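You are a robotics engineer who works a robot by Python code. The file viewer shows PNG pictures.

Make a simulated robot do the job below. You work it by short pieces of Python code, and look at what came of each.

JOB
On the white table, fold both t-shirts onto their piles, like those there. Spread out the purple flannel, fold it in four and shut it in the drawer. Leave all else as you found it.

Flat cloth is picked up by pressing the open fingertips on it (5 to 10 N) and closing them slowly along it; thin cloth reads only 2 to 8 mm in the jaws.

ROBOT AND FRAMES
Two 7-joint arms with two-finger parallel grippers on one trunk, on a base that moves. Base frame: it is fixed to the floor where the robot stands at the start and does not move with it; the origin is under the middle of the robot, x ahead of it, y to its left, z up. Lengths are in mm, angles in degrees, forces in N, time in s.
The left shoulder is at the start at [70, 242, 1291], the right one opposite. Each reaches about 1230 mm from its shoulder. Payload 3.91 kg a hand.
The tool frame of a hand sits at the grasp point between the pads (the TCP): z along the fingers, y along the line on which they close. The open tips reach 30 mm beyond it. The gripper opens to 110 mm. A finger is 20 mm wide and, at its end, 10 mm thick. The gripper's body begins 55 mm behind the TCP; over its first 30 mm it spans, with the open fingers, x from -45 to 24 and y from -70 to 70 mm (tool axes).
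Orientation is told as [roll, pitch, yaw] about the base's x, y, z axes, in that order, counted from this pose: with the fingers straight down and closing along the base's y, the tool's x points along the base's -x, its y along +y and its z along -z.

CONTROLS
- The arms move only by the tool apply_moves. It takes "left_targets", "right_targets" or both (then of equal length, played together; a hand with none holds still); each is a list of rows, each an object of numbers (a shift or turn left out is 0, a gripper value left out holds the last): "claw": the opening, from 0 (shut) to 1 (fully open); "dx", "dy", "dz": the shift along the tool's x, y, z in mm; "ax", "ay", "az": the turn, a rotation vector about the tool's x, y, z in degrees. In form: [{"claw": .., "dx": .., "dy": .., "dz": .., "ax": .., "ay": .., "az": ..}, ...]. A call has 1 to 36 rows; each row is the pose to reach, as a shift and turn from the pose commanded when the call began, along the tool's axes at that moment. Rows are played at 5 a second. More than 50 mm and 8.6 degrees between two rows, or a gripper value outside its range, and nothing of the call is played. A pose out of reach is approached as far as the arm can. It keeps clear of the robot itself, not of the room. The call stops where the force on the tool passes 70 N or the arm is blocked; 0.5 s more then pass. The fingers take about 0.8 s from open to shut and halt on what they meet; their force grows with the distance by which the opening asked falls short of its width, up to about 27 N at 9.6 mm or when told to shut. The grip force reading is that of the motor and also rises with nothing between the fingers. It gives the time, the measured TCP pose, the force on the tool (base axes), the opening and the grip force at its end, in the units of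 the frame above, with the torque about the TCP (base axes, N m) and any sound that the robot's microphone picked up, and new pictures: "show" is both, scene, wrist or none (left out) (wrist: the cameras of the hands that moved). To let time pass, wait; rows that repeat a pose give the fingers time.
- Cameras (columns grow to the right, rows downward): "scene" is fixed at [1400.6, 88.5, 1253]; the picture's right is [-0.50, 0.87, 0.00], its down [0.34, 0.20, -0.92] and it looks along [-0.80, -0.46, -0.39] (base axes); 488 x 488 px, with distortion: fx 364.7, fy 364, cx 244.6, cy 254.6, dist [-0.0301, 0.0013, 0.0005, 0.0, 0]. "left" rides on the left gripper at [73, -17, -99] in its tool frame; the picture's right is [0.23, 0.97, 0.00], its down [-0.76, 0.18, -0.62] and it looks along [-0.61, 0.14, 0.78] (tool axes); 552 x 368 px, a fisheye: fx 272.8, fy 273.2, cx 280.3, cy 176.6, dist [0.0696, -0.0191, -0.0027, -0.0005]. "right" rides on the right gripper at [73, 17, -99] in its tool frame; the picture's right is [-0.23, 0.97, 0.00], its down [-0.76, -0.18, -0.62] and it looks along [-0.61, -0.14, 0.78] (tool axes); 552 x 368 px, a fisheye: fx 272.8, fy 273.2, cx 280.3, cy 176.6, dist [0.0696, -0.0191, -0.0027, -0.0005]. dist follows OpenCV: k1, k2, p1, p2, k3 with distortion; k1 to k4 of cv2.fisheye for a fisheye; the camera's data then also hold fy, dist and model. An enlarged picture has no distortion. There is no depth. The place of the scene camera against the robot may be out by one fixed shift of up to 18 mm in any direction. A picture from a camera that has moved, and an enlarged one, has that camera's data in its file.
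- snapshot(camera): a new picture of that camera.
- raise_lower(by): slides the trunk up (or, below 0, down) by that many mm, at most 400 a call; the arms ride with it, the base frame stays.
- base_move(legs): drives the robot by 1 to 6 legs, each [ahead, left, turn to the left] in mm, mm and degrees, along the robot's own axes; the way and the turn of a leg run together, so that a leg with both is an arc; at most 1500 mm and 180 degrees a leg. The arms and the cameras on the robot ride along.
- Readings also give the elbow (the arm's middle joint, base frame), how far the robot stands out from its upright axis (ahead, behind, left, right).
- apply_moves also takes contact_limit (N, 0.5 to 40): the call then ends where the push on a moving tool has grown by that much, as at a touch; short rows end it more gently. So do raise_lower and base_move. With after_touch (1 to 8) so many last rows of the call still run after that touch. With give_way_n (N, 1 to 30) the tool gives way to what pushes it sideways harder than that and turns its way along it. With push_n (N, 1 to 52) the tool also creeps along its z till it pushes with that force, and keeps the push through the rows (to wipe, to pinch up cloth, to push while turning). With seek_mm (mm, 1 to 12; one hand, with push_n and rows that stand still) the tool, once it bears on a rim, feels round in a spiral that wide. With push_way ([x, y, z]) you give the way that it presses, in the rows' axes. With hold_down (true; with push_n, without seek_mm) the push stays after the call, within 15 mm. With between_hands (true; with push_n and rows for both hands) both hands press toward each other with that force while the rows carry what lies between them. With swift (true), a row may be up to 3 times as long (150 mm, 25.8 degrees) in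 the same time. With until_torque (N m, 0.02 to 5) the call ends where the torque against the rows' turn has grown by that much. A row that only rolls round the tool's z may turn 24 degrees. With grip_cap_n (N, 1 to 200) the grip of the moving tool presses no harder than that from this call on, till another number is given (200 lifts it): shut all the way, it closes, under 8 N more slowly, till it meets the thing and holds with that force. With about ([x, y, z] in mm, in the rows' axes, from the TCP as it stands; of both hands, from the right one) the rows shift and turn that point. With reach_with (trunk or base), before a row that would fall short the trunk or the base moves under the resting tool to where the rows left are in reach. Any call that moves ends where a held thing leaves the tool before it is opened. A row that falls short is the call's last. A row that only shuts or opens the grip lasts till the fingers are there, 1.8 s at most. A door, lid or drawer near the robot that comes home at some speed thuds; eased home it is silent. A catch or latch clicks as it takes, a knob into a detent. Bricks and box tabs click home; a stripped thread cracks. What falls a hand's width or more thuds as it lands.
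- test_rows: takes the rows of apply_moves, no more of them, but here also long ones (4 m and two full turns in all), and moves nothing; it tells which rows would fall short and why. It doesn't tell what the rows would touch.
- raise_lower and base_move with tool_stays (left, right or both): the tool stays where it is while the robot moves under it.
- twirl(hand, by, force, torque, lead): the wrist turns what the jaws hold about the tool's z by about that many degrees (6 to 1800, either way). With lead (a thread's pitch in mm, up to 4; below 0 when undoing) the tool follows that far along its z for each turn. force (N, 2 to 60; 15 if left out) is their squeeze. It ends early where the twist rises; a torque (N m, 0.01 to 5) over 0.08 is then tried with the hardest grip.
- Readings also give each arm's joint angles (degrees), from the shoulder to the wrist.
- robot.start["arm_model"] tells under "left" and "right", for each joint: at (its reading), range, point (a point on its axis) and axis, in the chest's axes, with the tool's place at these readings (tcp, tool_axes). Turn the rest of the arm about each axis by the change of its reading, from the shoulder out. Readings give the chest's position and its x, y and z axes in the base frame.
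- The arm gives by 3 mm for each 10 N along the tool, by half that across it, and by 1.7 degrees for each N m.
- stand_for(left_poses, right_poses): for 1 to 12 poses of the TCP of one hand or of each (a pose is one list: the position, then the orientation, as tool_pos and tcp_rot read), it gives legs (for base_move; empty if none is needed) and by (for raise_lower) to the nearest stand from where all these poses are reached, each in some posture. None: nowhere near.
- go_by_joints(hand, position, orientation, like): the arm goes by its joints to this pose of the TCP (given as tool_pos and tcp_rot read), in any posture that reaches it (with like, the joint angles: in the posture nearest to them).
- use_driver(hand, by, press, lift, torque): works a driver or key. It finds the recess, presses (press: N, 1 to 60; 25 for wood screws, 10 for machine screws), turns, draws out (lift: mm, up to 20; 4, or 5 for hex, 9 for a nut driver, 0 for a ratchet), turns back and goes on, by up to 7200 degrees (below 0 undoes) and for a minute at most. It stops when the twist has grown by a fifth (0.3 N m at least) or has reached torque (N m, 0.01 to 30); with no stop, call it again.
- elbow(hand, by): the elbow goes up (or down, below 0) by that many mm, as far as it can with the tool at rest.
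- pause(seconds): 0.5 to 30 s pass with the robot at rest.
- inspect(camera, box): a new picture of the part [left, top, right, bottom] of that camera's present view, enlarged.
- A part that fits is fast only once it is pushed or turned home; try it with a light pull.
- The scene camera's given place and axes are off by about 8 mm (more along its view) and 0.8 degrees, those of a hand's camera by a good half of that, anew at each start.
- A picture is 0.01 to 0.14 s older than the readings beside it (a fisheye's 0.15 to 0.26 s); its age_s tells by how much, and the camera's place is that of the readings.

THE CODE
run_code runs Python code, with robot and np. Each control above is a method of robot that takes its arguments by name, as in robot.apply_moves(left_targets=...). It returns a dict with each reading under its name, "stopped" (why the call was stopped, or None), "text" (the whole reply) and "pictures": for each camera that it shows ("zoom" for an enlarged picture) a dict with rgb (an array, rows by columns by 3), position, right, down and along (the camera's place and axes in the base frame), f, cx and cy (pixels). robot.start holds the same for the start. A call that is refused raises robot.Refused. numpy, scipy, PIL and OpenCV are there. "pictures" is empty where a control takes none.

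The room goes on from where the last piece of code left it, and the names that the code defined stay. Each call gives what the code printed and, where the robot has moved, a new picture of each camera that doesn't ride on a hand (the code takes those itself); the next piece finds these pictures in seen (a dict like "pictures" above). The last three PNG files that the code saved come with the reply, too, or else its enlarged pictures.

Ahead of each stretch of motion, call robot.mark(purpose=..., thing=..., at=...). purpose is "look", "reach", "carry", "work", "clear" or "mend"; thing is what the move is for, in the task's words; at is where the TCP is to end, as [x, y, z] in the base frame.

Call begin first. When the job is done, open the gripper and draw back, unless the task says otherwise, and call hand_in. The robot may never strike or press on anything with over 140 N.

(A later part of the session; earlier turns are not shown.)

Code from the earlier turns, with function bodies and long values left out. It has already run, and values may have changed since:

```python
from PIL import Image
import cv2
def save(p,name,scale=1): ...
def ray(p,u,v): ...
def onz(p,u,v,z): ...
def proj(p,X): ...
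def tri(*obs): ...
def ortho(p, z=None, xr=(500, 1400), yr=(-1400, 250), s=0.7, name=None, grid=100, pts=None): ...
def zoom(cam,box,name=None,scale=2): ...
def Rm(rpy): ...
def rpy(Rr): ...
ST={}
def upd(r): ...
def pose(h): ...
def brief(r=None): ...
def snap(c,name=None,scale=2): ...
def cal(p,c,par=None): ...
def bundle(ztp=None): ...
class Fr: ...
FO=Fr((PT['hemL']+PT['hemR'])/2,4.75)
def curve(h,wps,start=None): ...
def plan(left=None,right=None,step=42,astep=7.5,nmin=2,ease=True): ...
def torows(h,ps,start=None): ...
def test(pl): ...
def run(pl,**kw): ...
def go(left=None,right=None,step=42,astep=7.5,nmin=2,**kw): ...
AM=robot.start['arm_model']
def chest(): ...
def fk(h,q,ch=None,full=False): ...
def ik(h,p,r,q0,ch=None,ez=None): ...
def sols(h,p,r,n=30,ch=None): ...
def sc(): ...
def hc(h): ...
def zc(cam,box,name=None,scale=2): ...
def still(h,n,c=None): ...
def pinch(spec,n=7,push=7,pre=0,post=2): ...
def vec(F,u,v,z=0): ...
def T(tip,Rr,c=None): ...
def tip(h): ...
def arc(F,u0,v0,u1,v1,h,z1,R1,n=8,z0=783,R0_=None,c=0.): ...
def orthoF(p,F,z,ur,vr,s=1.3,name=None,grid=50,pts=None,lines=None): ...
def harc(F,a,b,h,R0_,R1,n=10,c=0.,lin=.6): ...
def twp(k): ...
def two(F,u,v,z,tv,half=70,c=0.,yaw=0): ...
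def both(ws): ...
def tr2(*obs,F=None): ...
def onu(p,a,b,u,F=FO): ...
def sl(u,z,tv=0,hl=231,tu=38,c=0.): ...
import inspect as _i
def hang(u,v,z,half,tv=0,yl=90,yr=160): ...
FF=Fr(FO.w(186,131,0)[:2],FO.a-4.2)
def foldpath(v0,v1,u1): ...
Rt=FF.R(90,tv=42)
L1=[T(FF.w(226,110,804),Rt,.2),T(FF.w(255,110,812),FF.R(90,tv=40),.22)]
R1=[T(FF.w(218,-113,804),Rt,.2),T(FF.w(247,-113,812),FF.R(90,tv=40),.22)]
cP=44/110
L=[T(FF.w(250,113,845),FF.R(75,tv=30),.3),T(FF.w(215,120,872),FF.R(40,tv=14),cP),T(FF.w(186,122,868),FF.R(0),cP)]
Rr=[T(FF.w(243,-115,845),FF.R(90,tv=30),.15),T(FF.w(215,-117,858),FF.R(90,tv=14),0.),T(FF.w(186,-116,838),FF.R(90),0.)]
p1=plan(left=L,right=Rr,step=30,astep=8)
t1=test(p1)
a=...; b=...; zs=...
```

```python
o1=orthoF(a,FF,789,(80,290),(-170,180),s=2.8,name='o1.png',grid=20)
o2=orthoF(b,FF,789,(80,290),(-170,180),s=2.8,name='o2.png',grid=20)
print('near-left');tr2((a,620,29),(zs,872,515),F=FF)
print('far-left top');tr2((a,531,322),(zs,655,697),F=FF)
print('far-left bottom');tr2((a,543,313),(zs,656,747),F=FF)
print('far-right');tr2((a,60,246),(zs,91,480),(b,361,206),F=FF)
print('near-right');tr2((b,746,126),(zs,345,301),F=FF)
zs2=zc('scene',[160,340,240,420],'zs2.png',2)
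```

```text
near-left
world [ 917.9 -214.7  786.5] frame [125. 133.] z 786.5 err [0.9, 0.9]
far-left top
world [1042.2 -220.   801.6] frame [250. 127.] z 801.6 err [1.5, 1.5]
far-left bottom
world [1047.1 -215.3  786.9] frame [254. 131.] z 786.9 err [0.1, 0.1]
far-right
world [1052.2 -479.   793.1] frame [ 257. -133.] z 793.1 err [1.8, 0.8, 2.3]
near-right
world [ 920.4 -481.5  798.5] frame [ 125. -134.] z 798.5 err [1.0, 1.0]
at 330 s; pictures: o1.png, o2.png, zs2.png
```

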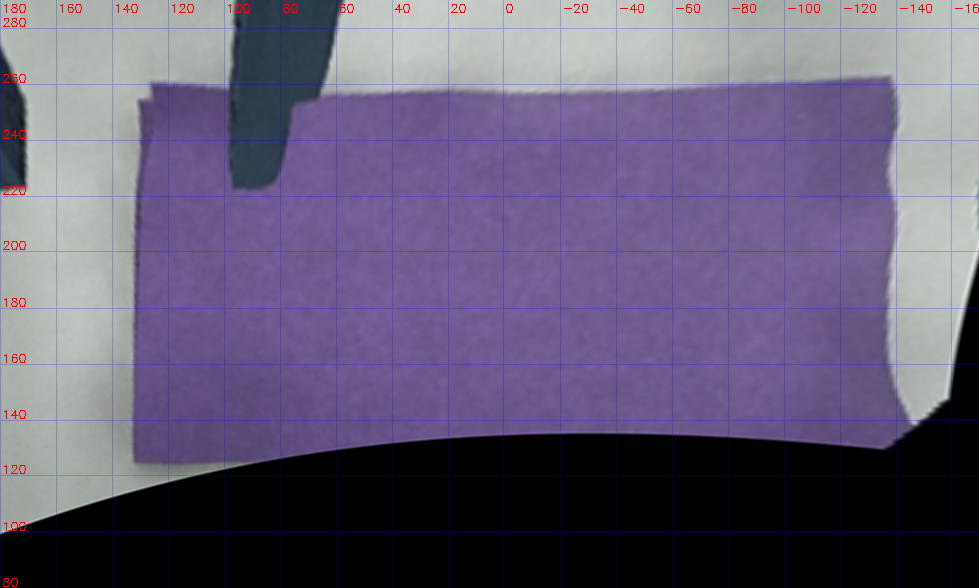

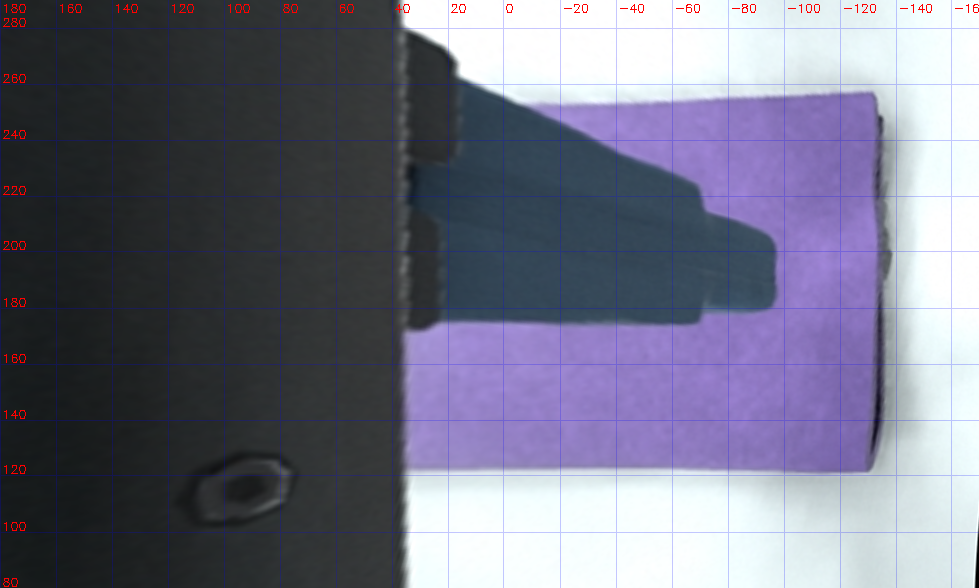

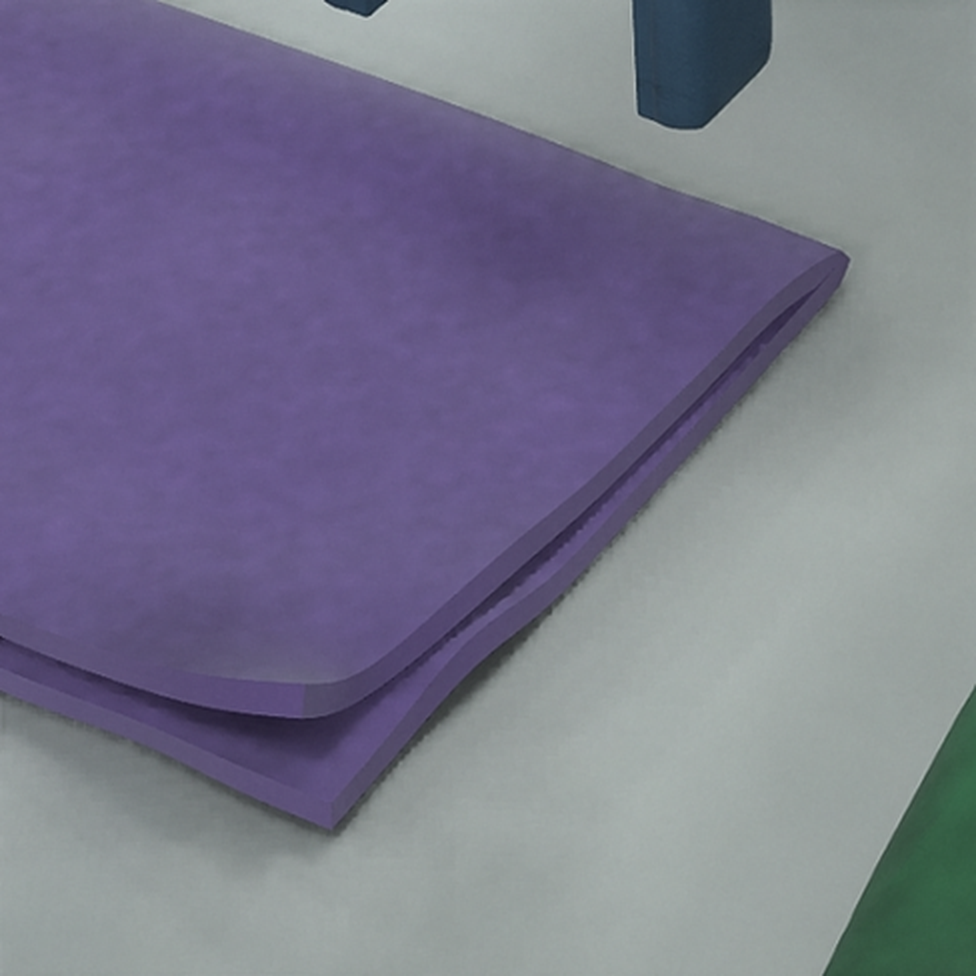

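```python
def edgepose(g,th,vi=91.5,zi=787.4,u=193,dz=0):
    t=np.radians(th); return T(FF.w(u,vi+g/2*np.cos(t),zi-g/2*np.sin(t)+dz),FF.R(0,tu=-th),g/110)
L=[T(FF.w(191,116,820),FF.R(0,tu=-6),cP),edgepose(44,8.5,dz=3)]
Rr=[T(FO.w(300,-90,890),FO.R(90),.2),T(FO.w(130,-240,920),FO.R(90),.4)]
p1=plan(left=L,right=Rr,step=42); t1=test(p1)
print([np.r_[FF.l(p+30*r[:,2]),(p+30*r[:,2])[2]].round().tolist() for p,r,c in p1['left']])
if 'every row' in t1['text']:
    robot.mark(purpose='reach',thing='purple flannel (left end)',at=L[-1][0].round().tolist())
    r=run(p1); 
    r=run({'left':still('left',4,cP)},push_n=7); brief(); print(FF.l(tip('left')),tip('left')[2])
    a=hc('left'); save(a,'l.png',2); zs2=zc('scene',[160,340,240,420],'zs2.png',2)
```

```text
9 rows: every row is in reach
[[187.0, 122.0, 855.0], [189.0, 119.0, 836.0], [191.0, 116.0, 822.0], [191.0, 115.0, 813.0], [192.0, 115.0, 804.0], [192.0, 114.0, 796.0], [193.0, 114.0, 791.0], [193.0, 113.0, 788.0], [193.0, 113.0, 787.0]]
t 333.6 stopped None base [167.4, -296.5, 3.4] chest z 1285.8
  left [985.5, -230.8, 814.5] [-8.5, 0.0, 0.4] F [-2.9, 0.3, 7.7] gap 44.1 grip 0.1 
     q [70.8, 26.1, -92.0, 83.9, -101.4, 70.7, -124.6] elbow [683.0, 184.0, 1119.0]
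  right [768.7, -724.4, 949.6] [-0.3, 0.2, 95.0] F [-0.1, 0.3, 0.6] gap 44.4 grip 0.0 
     q [104.5, 78.9, -123.6, 122.7, 81.1, -72.1, -47.1] elbow [418.0, -1049.0, 1299.0]
[192.69989392 111.81881235] 784.8295240991425
at 334 s; pictures: scene, l.png, zs2.png
```

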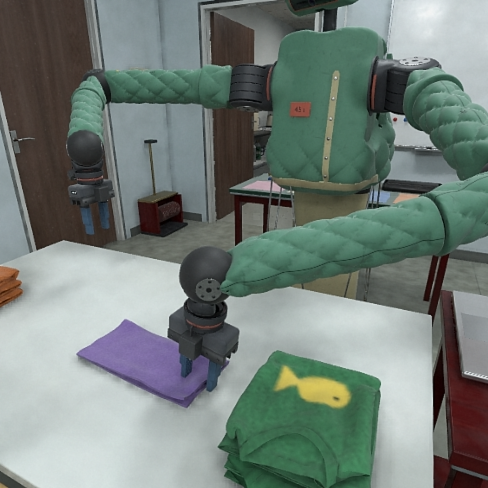

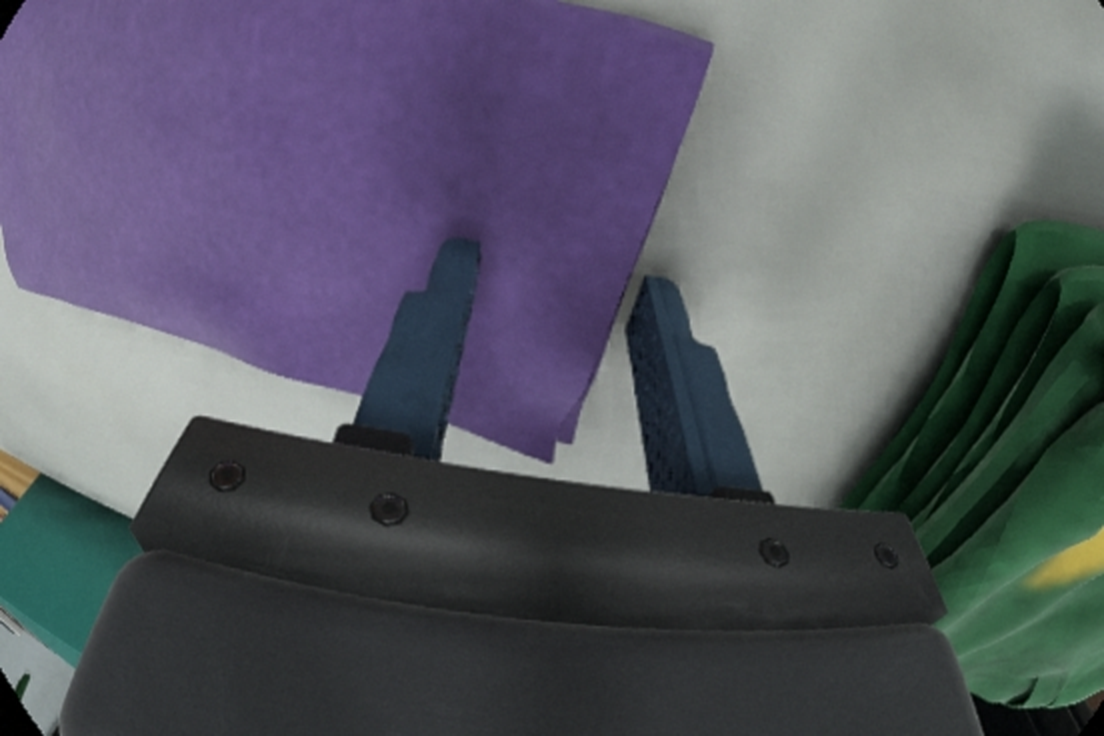

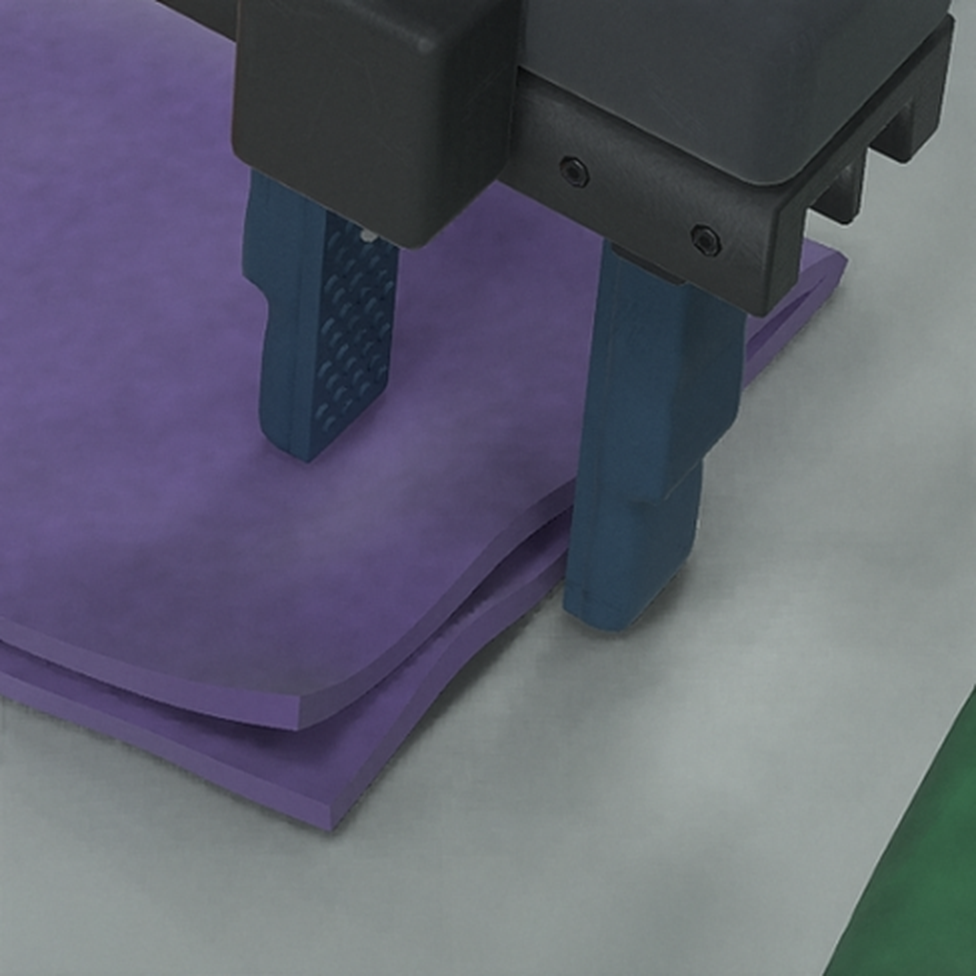

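```python
ps=[]
for g in (36,28,20,12,0):
    th=min(17,np.degrees(np.arcsin(7.8/(max(g,8)+9))))
    p,r_,c=edgepose(max(g,8),th,vi=90,zi=788,u=192.7); ps.append((p,r_,g/110))
ps+= [ps[-1]]
r=run({'left':ps},push_n=7); brief(); print(FF.l(tip('left')),tip('left')[2])
a=hc('left'); save(a,'l.png',2); zs2=zc('scene',[150,335,240,425],'zs2.png',2)
```

```text
t 335.5 stopped None base [167.4, -296.5, 3.4] chest z 1285.7
  left [985.9, -244.7, 813.6] [-17.3, 0.2, 0.5] F [-0.8, 0.5, 4.0] gap 10.1 grip 26.3 
     q [68.1, 27.1, -88.6, 83.8, -97.9, 65.4, -128.0] elbow [671.0, 192.0, 1100.0]
  right [768.9, -724.4, 949.5] [-0.3, 0.2, 95.0] F [-0.2, 0.4, 0.0] gap 44.4 grip 0.1 
     q [104.5, 78.9, -123.6, 122.8, 81.1, -72.1, -47.1] elbow [418.0, -1049.0, 1299.0]
[192.8702887   93.42872467] 784.9573505168016
at 336 s; pictures: scene, l.png, zs2.png
```

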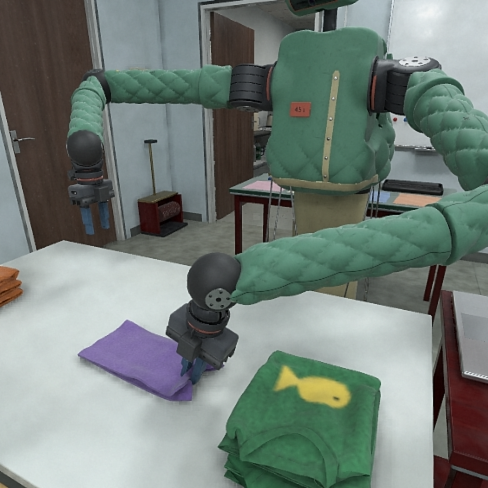

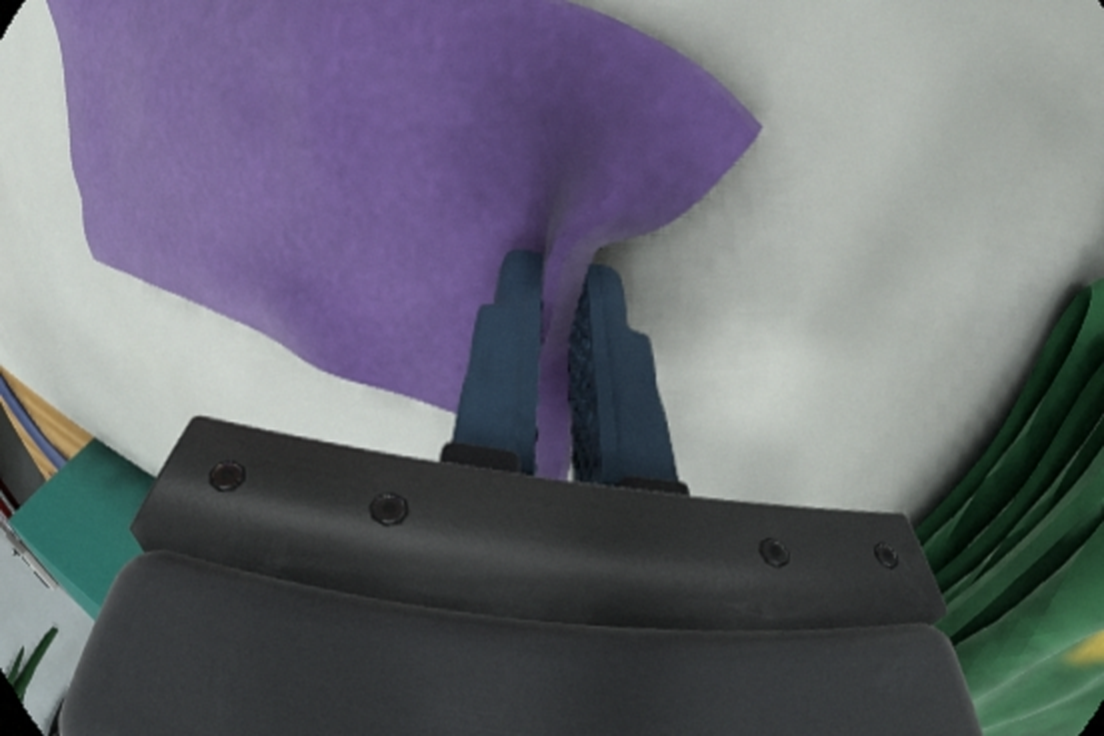

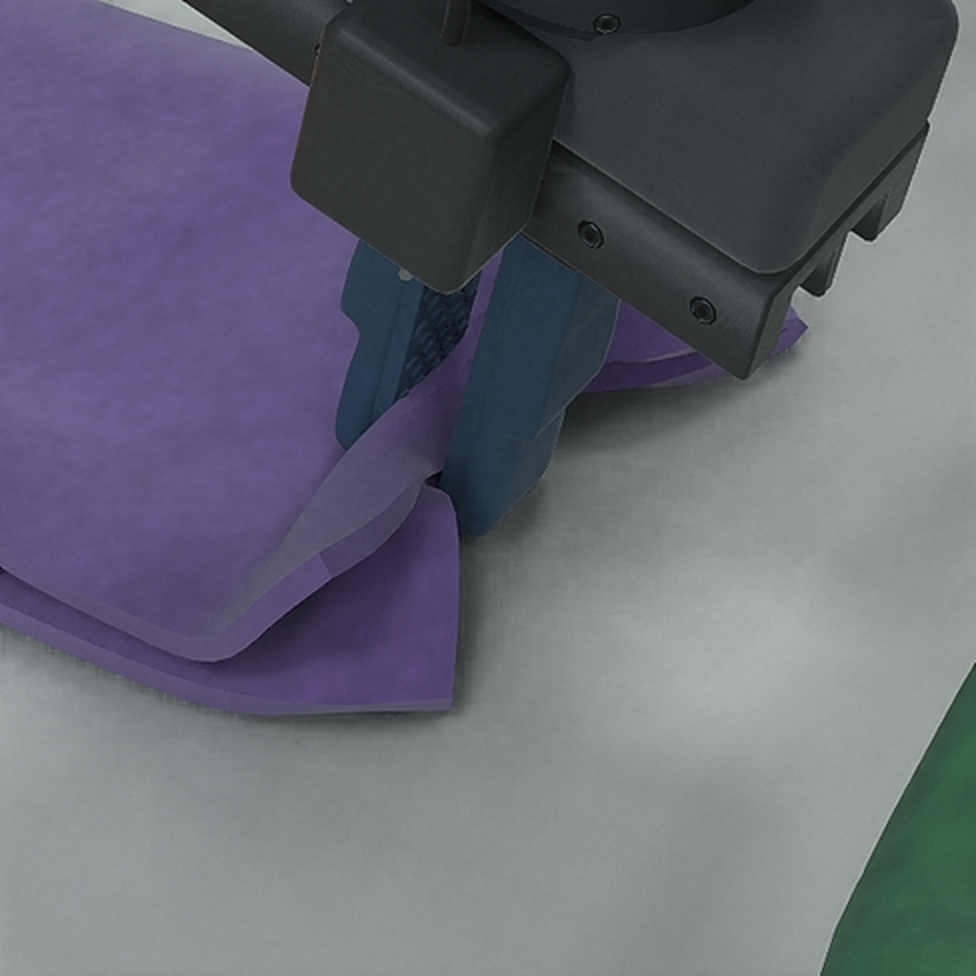

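```python
robot.mark(purpose='work',thing='purple flannel (second fold)',at=T(FF.w(193,-90,808),FF.R(0,tu=42))[0].round().tolist())
r=go(left=[T(FF.w(193,90,805),FF.R(0,tu=-15),0.),T(FF.w(193,80,832),FF.R(0,tu=-7),0.)],step=14); brief()
a=hc('left'); save(a,'l.png',2); zs=zc('scene',[60,280,250,430],'zs.png',2)
```

```text
t 336.8 stopped None base [167.4, -296.5, 3.4] chest z 1285.6
  left [985.8, -263.4, 861.1] [-6.9, -0.6, 0.8] F [0.0, 0.5, 0.3] gap 9.4 grip 24.0 
     q [73.8, 24.0, -91.7, 85.6, -101.5, 74.3, -120.3] elbow [699.0, 166.0, 1142.0]
  right [769.1, -724.1, 949.6] [-0.2, 0.2, 95.0] F [-0.3, 0.4, 0.2] gap 44.4 grip 0.0 
     q [104.5, 78.9, -123.6, 122.8, 81.1, -72.1, -47.0] elbow [418.0, -1049.0, 1299.0]
at 337 s; pictures: scene, l.png, zs.png
```

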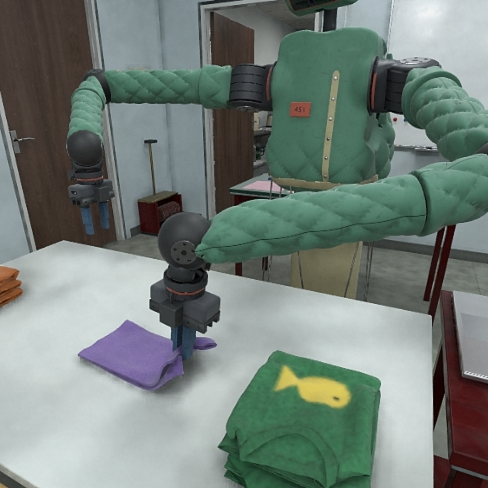

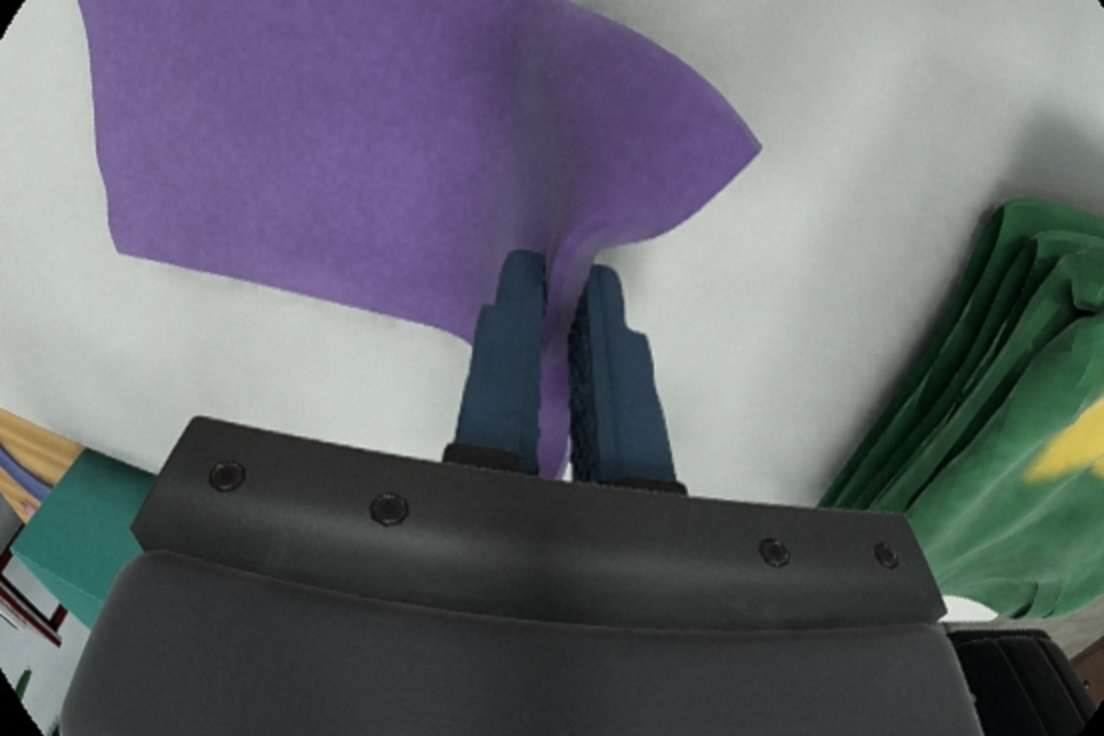

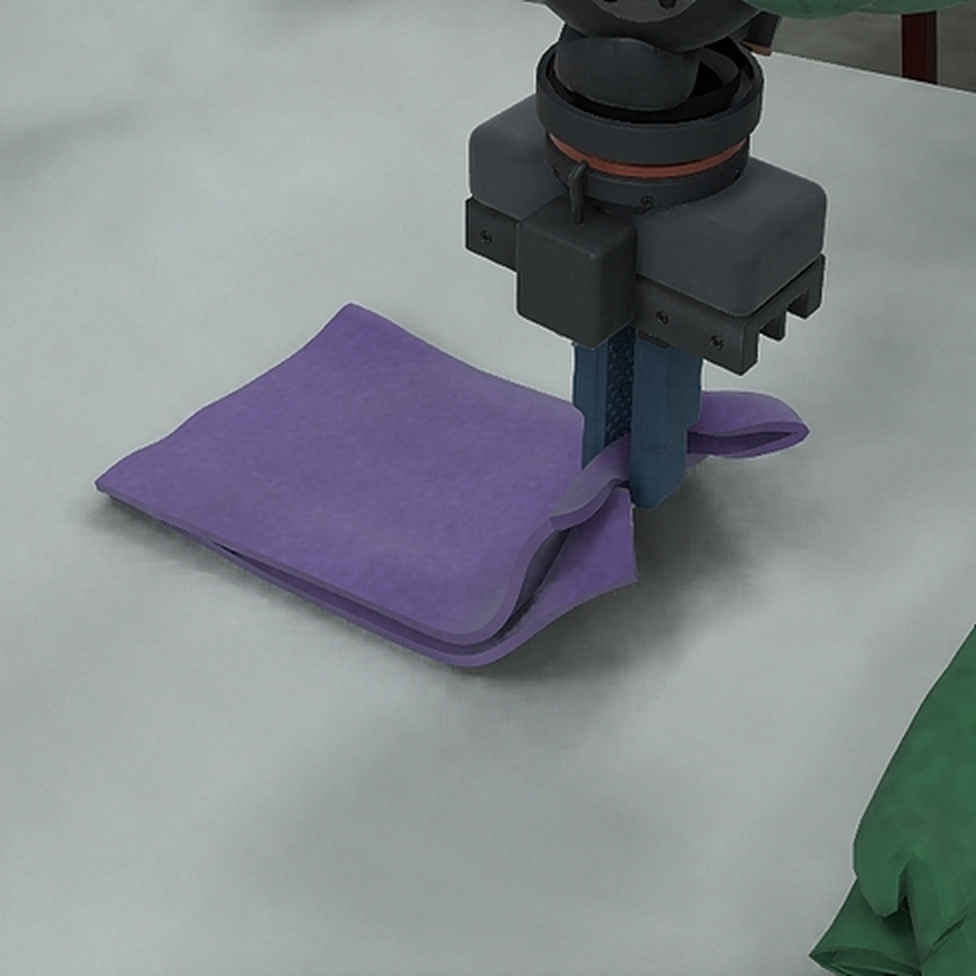

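```python
pts=[(58,857,4),(22,872,17),(-20,868,30),(-58,845,42),(-88,813,50)]
L=[T(FF.w(193,v,z),FF.R(0,tu=tu),0.) for v,z,tu in pts]
p1=plan(left=L,step=24,astep=6); t=test(p1)
if 'every row' in t['text']:
    r=run(p1); brief()
    a=hc('left'); b=hc('right'); save(a,'l.png',2); save(b,'r.png',2); zs=zc('scene',[60,280,250,430],'zs.png',2)
```

```text
11 rows: every row is in reach
t 339.4 stopped None base [167.4, -296.5, 3.4] chest z 1285.1
  left [988.3, -458.6, 831.9] [50.1, 0.3, 0.5] F [-0.1, 1.4, 0.6] gap 8.0 grip 20.5 
     q [77.5, -19.4, -118.1, 42.0, -104.5, 109.3, -119.6] elbow [717.0, -231.0, 1159.0]
  right [769.1, -724.2, 949.6] [-0.3, 0.2, 95.0] F [-0.1, 0.2, 0.6] gap 44.4 grip 0.1 
     q [104.6, 78.8, -123.5, 122.9, 81.1, -72.3, -46.8] elbow [419.0, -1049.0, 1299.0]
at 339 s; pictures: scene, l.png, r.png, zs.png
```

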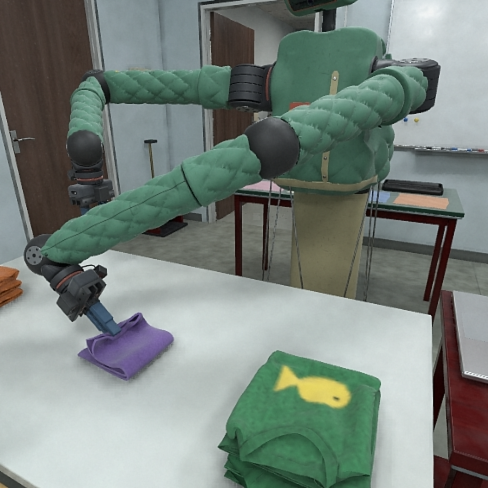

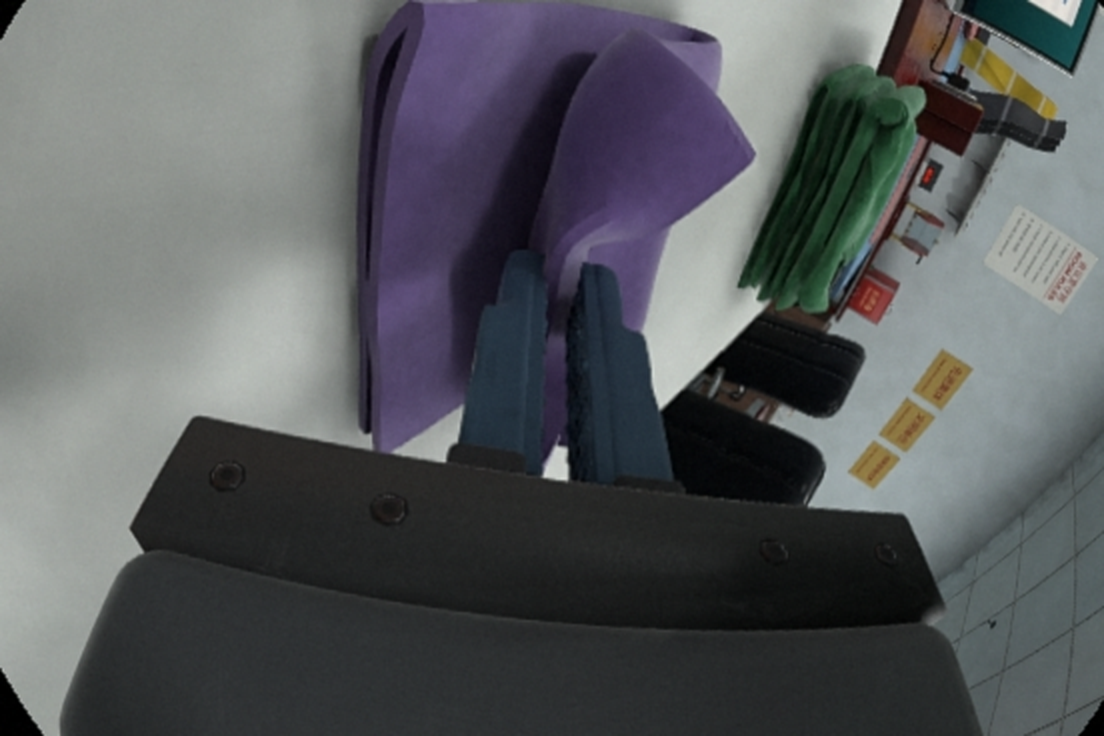

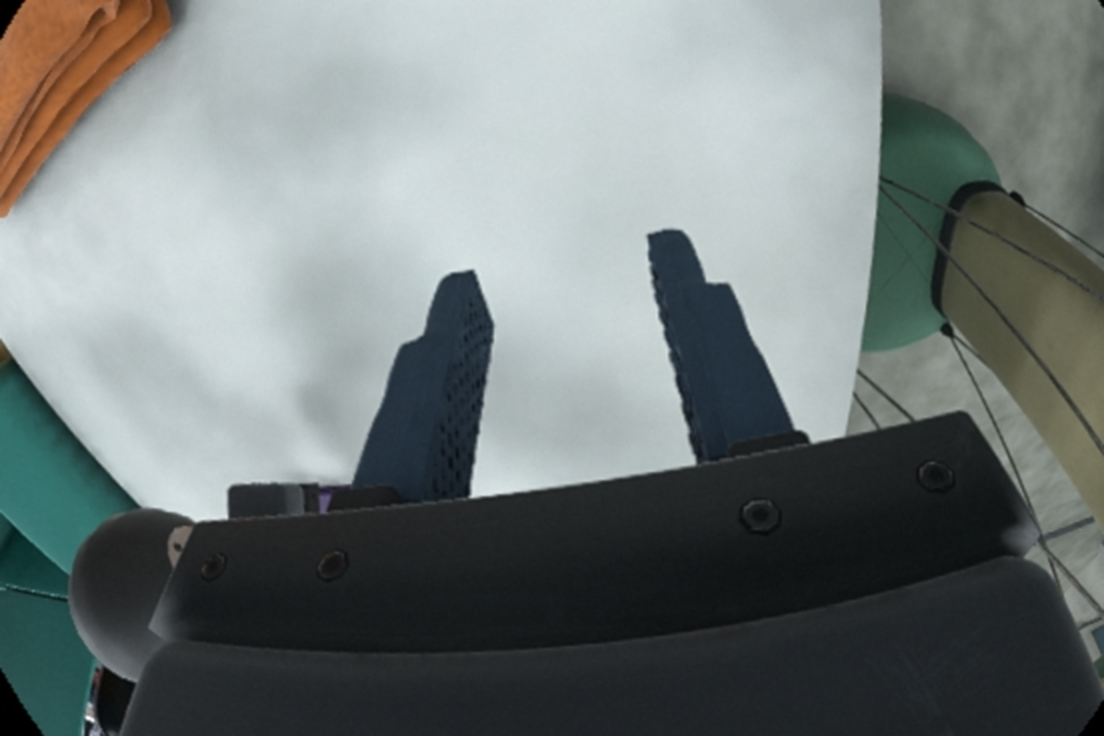

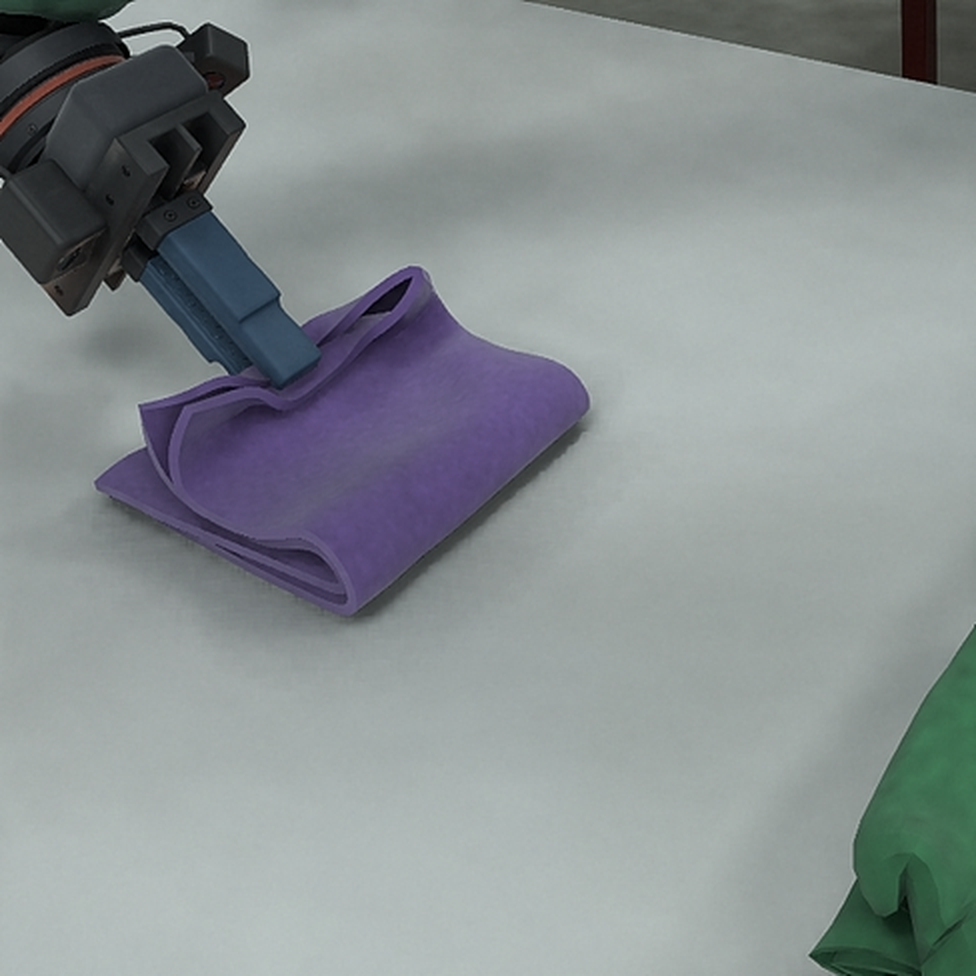

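```python
print('fold far',FF.l(onz(zs,356/2,603/2,786)),'fold near',FF.l(onz(zs,590/2,405/2,790)),FF.l(onz(a,720/2,50/2,795)))
print('right edge far',FF.l(onz(a,360/2,430/2,783)),'near',FF.l(onz(a,378/2,38/2,783)))
tr2((zs,140,405),(a,545,468),F=FF)
tr2((zs,415,266),(a,755,155),F=FF)
```

```text
fold far [252.08625892  -1.91651678] fold near [125.55389084   0.64926768] [130.45267043  10.40773548]
right edge far [ 253.12638266 -133.63582144] near [ 137.50040352 -130.87522671]
world [1044.7 -448.5  833.7] frame [ 250. -102.] z 833.7 err [1.8, 1.8]
world [ 940.9 -414.7  846.4] frame [146. -67.] z 846.4 err [0.9, 0.9]
at 339 s; pictures: none, as the robot has not moved
```

```python
L1=[T(FF.w(193,-93,812),FF.R(0,tu=50),.08),T(FF.w(193,-98,812),FF.R(0,tu=50),.24),T(FF.w(193,-135,822),FF.R(0,tu=47),.26)]
L2=[T(FF.w(190,-140,860),FF.R(0,tu=34),.3),T(FF.w(175,-90,905),FF.R(0,tu=14),cP),T(FF.w(160,-40,915),FF.R(0,tu=0),cP)]
p1=plan(left=L1,step=9); t=test(p1)
if 'every row' in t['text']:
    robot.mark(purpose='clear',thing='purple flannel',at=L2[-1][0].round().tolist())
    r=run(p1); brief()
    p2=plan(left=L2,step=35); t=test(p2)
    if 'every row' in t['text']: r=run(p2); brief()
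    a=hc('left'); save(a,'l.png',2); zs=zc('scene',[60,280,250,430],'zs.png',2)
```

```text
6 rows: left hand would fall short: row 5, 6 (row 5: the arm would meet the robot's body; short by 7.0 mm and 1.0 degrees; the last pose is in reach with the trunk moved by -50.0 mm; with reach_with the robot looks for a place from which the rows are in reach)
at 339 s; pictures: scene
```

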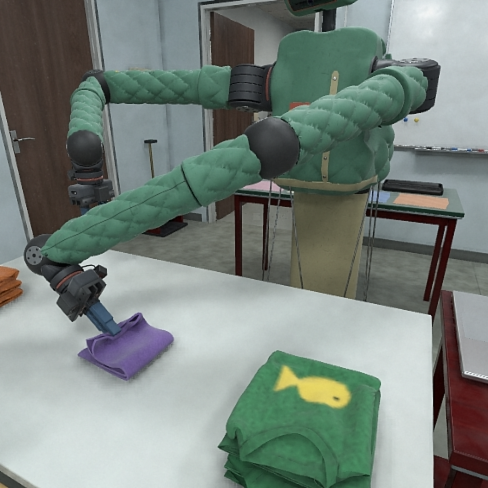

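```python
L1=[T(FF.w(193,-93,812),FF.R(0,tu=49),.08),T(FF.w(193,-98,812),FF.R(0,tu=47),.24),T(FF.w(193,-135,820),FF.R(0,tu=36),.26)]
L2=[T(FF.w(190,-142,858),FF.R(0,tu=27),.3),T(FF.w(175,-90,905),FF.R(0,tu=11),cP),T(FF.w(160,-40,915),FF.R(0,tu=0),cP)]
p1=plan(left=L1,step=9,astep=4); t=test(p1)
if 'every row' in t['text']:
    robot.mark(purpose='clear',thing='purple flannel',at=L2[-1][0].round().tolist())
    r=run(p1); brief()
    p2=plan(left=L2,step=35); t=test(p2)
    if 'every row' in t['text']: r=run(p2); brief()
    a=hc('left'); save(a,'l.png',2); zs=zc('scene',[60,280,250,430],'zs.png',2)
```

```text
5 rows: every row is in reach
t 340.9 stopped None base [167.4, -296.5, 3.4] chest z 1285.1
  left [987.8, -500.0, 844.1] [36.3, -0.1, 0.4] F [-0.1, 1.0, 1.0] gap 26.9 grip 0.1 
     q [78.8, -17.7, -111.6, 45.8, -102.0, 101.6, -117.0] elbow [726.0, -216.0, 1172.0]
  right [769.0, -724.5, 949.4] [-0.2, 0.1, 95.0] F [-0.2, 0.2, 0.6] gap 44.4 grip 0.1 
     q [104.6, 78.8, -123.5, 122.9, 81.1, -72.3, -46.8] elbow [418.0, -1049.0, 1299.0]
6 rows: every row is in reach
t 342.4 stopped None base [167.4, -296.6, 3.4] chest z 1285.1
  left [954.0, -386.9, 945.0] [-0.4, -0.1, 0.5] F [-0.3, 0.5, 1.0] gap 43.8 grip 0.1 
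     q [82.3, 13.0, -95.5, 85.7, -97.1, 81.8, -109.3] elbow [746.0, 68.0, 1209.0]
  right [768.9, -724.2, 950.0] [-0.3, 0.1, 95.0] F [-0.5, 0.0, 0.1] gap 44.4 grip 0.1 
     q [104.6, 78.9, -123.5, 122.9, 81.2, -72.2, -47.0] elbow [417.0, -1049.0, 1298.0]
at 342 s; pictures: scene, l.png, zs.png
```

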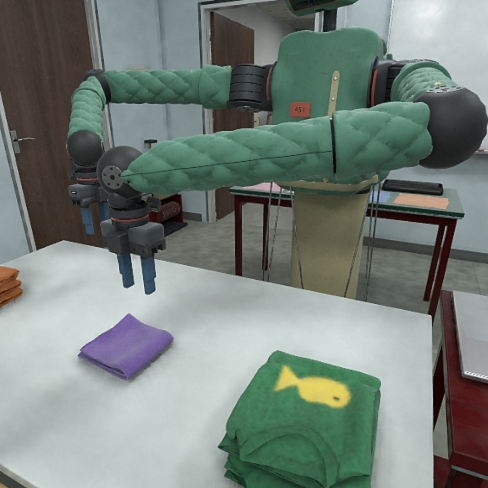

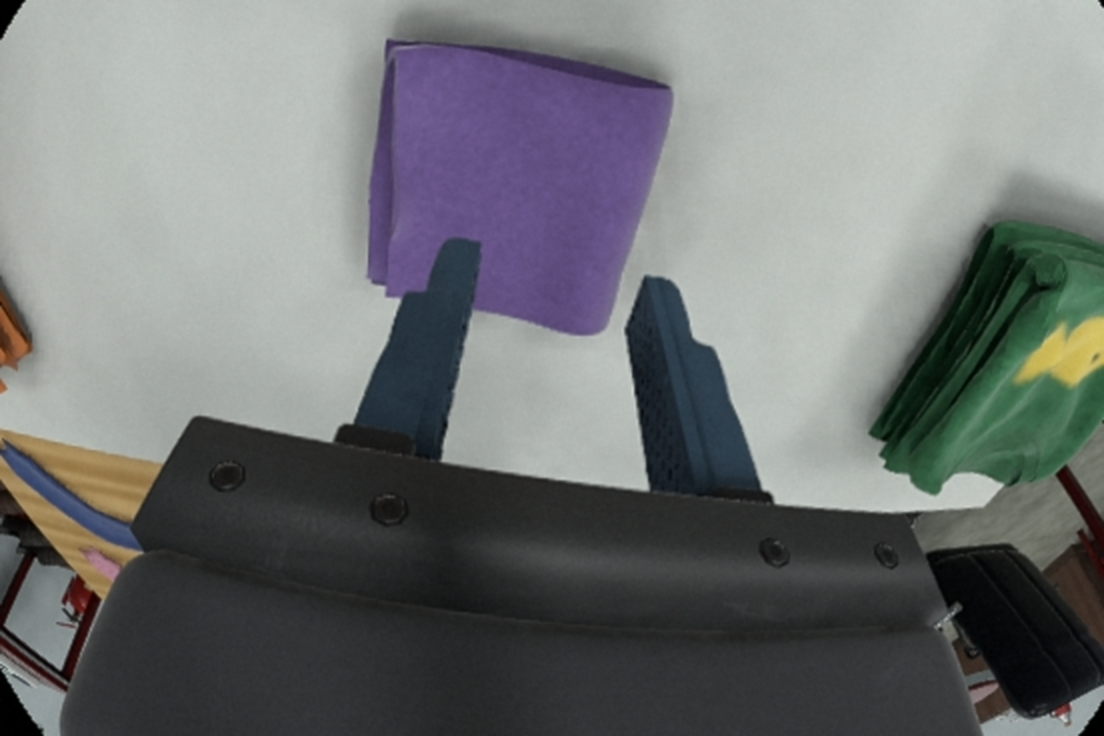

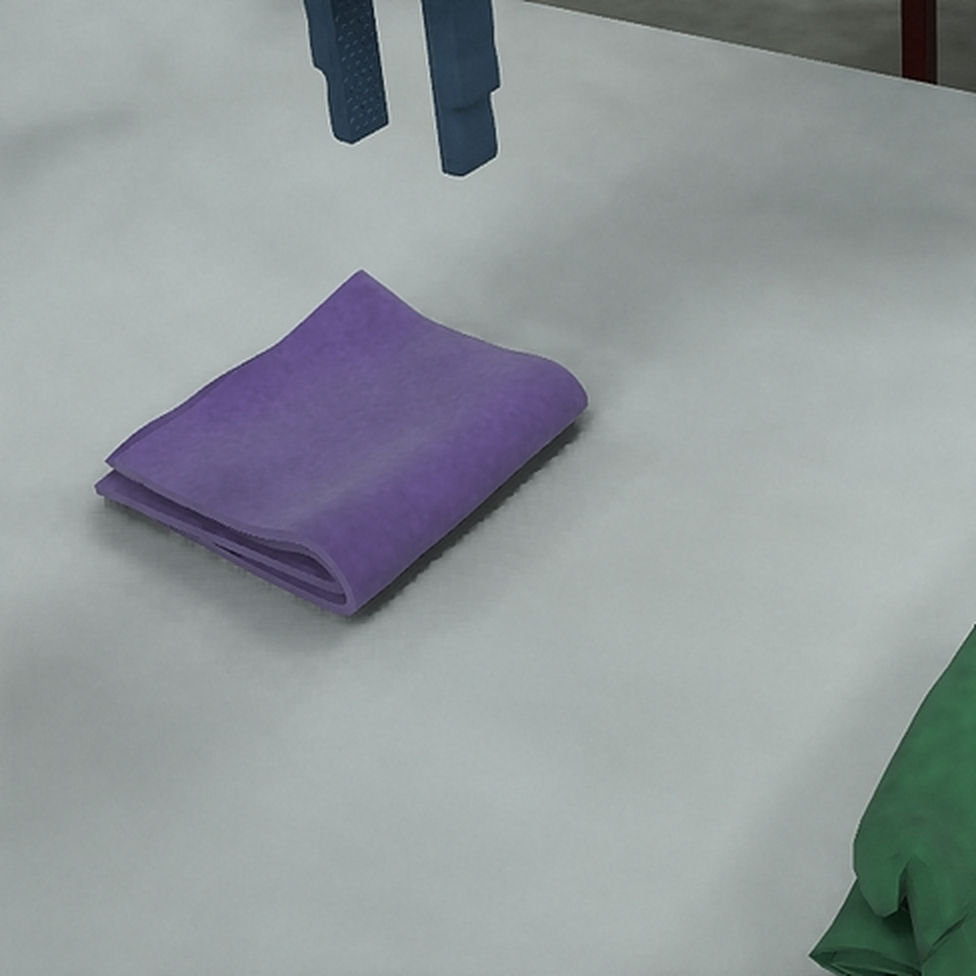

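```python
Rr=[T(FO.w(-30,-270,905),FO.R(90,tv=-20),.4),T(FO.w(-165,-290,850),FO.R(90,tv=-42),.4)]
p1=plan(right=Rr); t=test(p1)
print(ST['stands out'],ST['trunk travel left (down, up)'])
for j in robot.start['arm_model']['right']['joints'] if 'joints' in robot.start['arm_model']['right'] else []: print(j['range'])
```

```text
8 rows: right hand would fall short: row 5, 6, 7, 8 (row 5: joint 4 at its end (1 is at the shoulder); short by 16.0 mm and 2.0 degrees; the last pose is in reach with the trunk moved by 50.0 mm; with reach_with the robot looks for a place from which the rows are in reach)
[830.0, 270.0, 410.0, 860.0] [-729.0, 211.0]
at 342 s; pictures: scene
```

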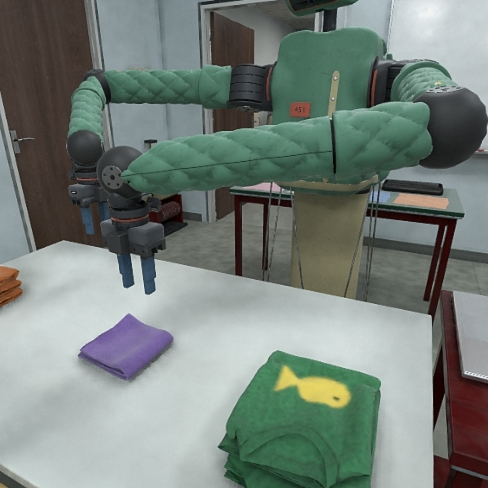

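```python
for h in ('left','right'):
    print(h,AM[h]['range'])
    P_,R_,pts,ax=fk(h,ST[h+'_joint angles'],full=True); print(pts.round(),P_.round(),np.linalg.norm(np.diff(np.r_[pts,[P_]],axis=0),axis=1).round())
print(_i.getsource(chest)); print(chest())
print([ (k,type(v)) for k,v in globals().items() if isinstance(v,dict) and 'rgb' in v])
```

```text
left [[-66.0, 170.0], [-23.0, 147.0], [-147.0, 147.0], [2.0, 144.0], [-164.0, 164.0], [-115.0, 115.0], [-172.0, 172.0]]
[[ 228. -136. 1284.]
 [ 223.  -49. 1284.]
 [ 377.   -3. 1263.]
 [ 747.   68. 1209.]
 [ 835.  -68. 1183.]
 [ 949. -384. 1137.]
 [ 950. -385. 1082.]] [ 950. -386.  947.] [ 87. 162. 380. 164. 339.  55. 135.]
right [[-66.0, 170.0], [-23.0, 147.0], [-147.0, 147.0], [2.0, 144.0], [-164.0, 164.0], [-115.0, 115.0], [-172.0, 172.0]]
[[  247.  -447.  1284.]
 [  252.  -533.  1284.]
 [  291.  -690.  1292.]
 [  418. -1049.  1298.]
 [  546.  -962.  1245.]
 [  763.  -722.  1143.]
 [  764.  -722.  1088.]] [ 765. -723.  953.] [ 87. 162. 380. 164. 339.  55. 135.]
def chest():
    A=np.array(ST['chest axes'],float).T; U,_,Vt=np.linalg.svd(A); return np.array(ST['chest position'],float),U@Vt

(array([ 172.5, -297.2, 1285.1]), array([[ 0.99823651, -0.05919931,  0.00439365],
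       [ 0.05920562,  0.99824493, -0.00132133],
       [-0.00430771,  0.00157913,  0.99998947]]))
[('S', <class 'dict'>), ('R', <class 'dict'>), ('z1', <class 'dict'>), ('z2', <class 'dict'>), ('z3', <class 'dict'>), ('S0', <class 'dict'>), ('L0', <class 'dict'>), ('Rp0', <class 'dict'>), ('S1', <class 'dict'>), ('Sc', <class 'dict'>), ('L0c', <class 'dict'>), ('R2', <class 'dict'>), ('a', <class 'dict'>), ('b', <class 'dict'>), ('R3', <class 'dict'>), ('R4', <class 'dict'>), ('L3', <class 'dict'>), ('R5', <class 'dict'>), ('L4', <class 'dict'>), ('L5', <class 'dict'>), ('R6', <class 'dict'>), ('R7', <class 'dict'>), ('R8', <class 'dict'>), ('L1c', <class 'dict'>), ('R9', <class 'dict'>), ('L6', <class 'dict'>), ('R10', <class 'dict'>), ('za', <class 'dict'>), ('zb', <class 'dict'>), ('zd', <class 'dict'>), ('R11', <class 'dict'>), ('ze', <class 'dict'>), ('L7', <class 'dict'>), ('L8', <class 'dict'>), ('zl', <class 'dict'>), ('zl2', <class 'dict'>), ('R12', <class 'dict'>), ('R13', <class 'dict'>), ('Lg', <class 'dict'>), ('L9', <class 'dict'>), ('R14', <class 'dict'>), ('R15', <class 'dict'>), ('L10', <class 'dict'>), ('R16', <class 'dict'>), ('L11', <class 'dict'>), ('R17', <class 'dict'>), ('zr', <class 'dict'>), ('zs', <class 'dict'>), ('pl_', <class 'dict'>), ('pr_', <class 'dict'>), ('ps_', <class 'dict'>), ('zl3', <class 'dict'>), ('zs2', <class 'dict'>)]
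at 342 s; pictures: none, as the robot has not moved
```

```python
Hg=FO.w(-55,-270,700)
names=[k for k,v in globals().items() if isinstance(v,dict) and 'rgb' in v and v['rgb'].shape[:2]==(368,552)]
sel=[]
for k in names:
    p=globals()[k]; l=FO.l(np.array(p['position'])); u,v=proj(p,Hg)
    print(k,l.round(),round(p['position'][2]),int(u),int(v))
    if l[0]<20 and 0<u<552 and 0<v<368: sel.append(k)
print(sel)
ims=[]
for k in sel[:6]:
    im=globals()[k]['rgb'].copy(); cv2.putText(im,k,(250,360),0,.8,(255,255,0),2); ims.append(im)
while len(ims)%2: ims.append(np.zeros_like(ims[0]))
Image.fromarray(np.vstack([np.hstack(ims[i:i+2]) for i in range(0,len(ims),2)])).save('sheet.png')
```

```text
R [-227.  -32.] 1102 181 139
L0 [ 86. 448.] 1049 -64 -27
Rp0 [-227.  -32.] 1102 181 139
L0c [ 85. 449.] 1051 -64 -24
R2 [-49. 164.] 983 0 107
a [267.  70.] 1046 -10000 -10000
b [ 115. -312.] 1047 423 4
R3 [ -21. -115.] 1067 155 0
R4 [ 210. -394.] 1118 326 -183
L3 [ -45. -127.] 967 131 -39
R5 [ 282. -233.] 962 -10000 -10000
L4 [55. 18.] 1061 422 -171
L5 [471.   8.] 978 601 15
R6 [ 430. -177.] 954 -10000 -10000
R7 [  22. -113.] 1057 233 -139
R8 [ 155. -177.] 1000 471 -101
L1c [226. -62.] 1052 159 -203
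R9 [ 185. -533.] 1137 491 -36
L6 [ 316. -293.] 1131 476 75
R10 [  28. -434.] 1071 397 -92
R11 [  47. -601.] 1002 435 176
L7 [217. 277.] 1160 358 107
L8 [205. 203.] 991 359 216
R12 [ 78. -95.] 1052 114 -63
R13 [-17.  16.] 1117 99 26
Lg [401. 215.] 1081 -10000 -10000
L9 [39. 48.] 980 388 -171
R14 [ -11. -127.] 955 273 -191
R15 [ -11. -135.] 1053 209 -102
L10 [305.   6.] 1033 -10000 -10000
R16 [ 241. -169.] 1037 487 -126
L11 [141. 413.] 1097 -10000 -10000
R17 [173. 131.] 1092 -10000 -10000
pl_ [141. 413.] 1097 -10000 -10000
pr_ [173. 131.] 1092 -10000 -10000
['R', 'Rp0', 'R2', 'R13']
at 342 s; pictures: sheet.png
```

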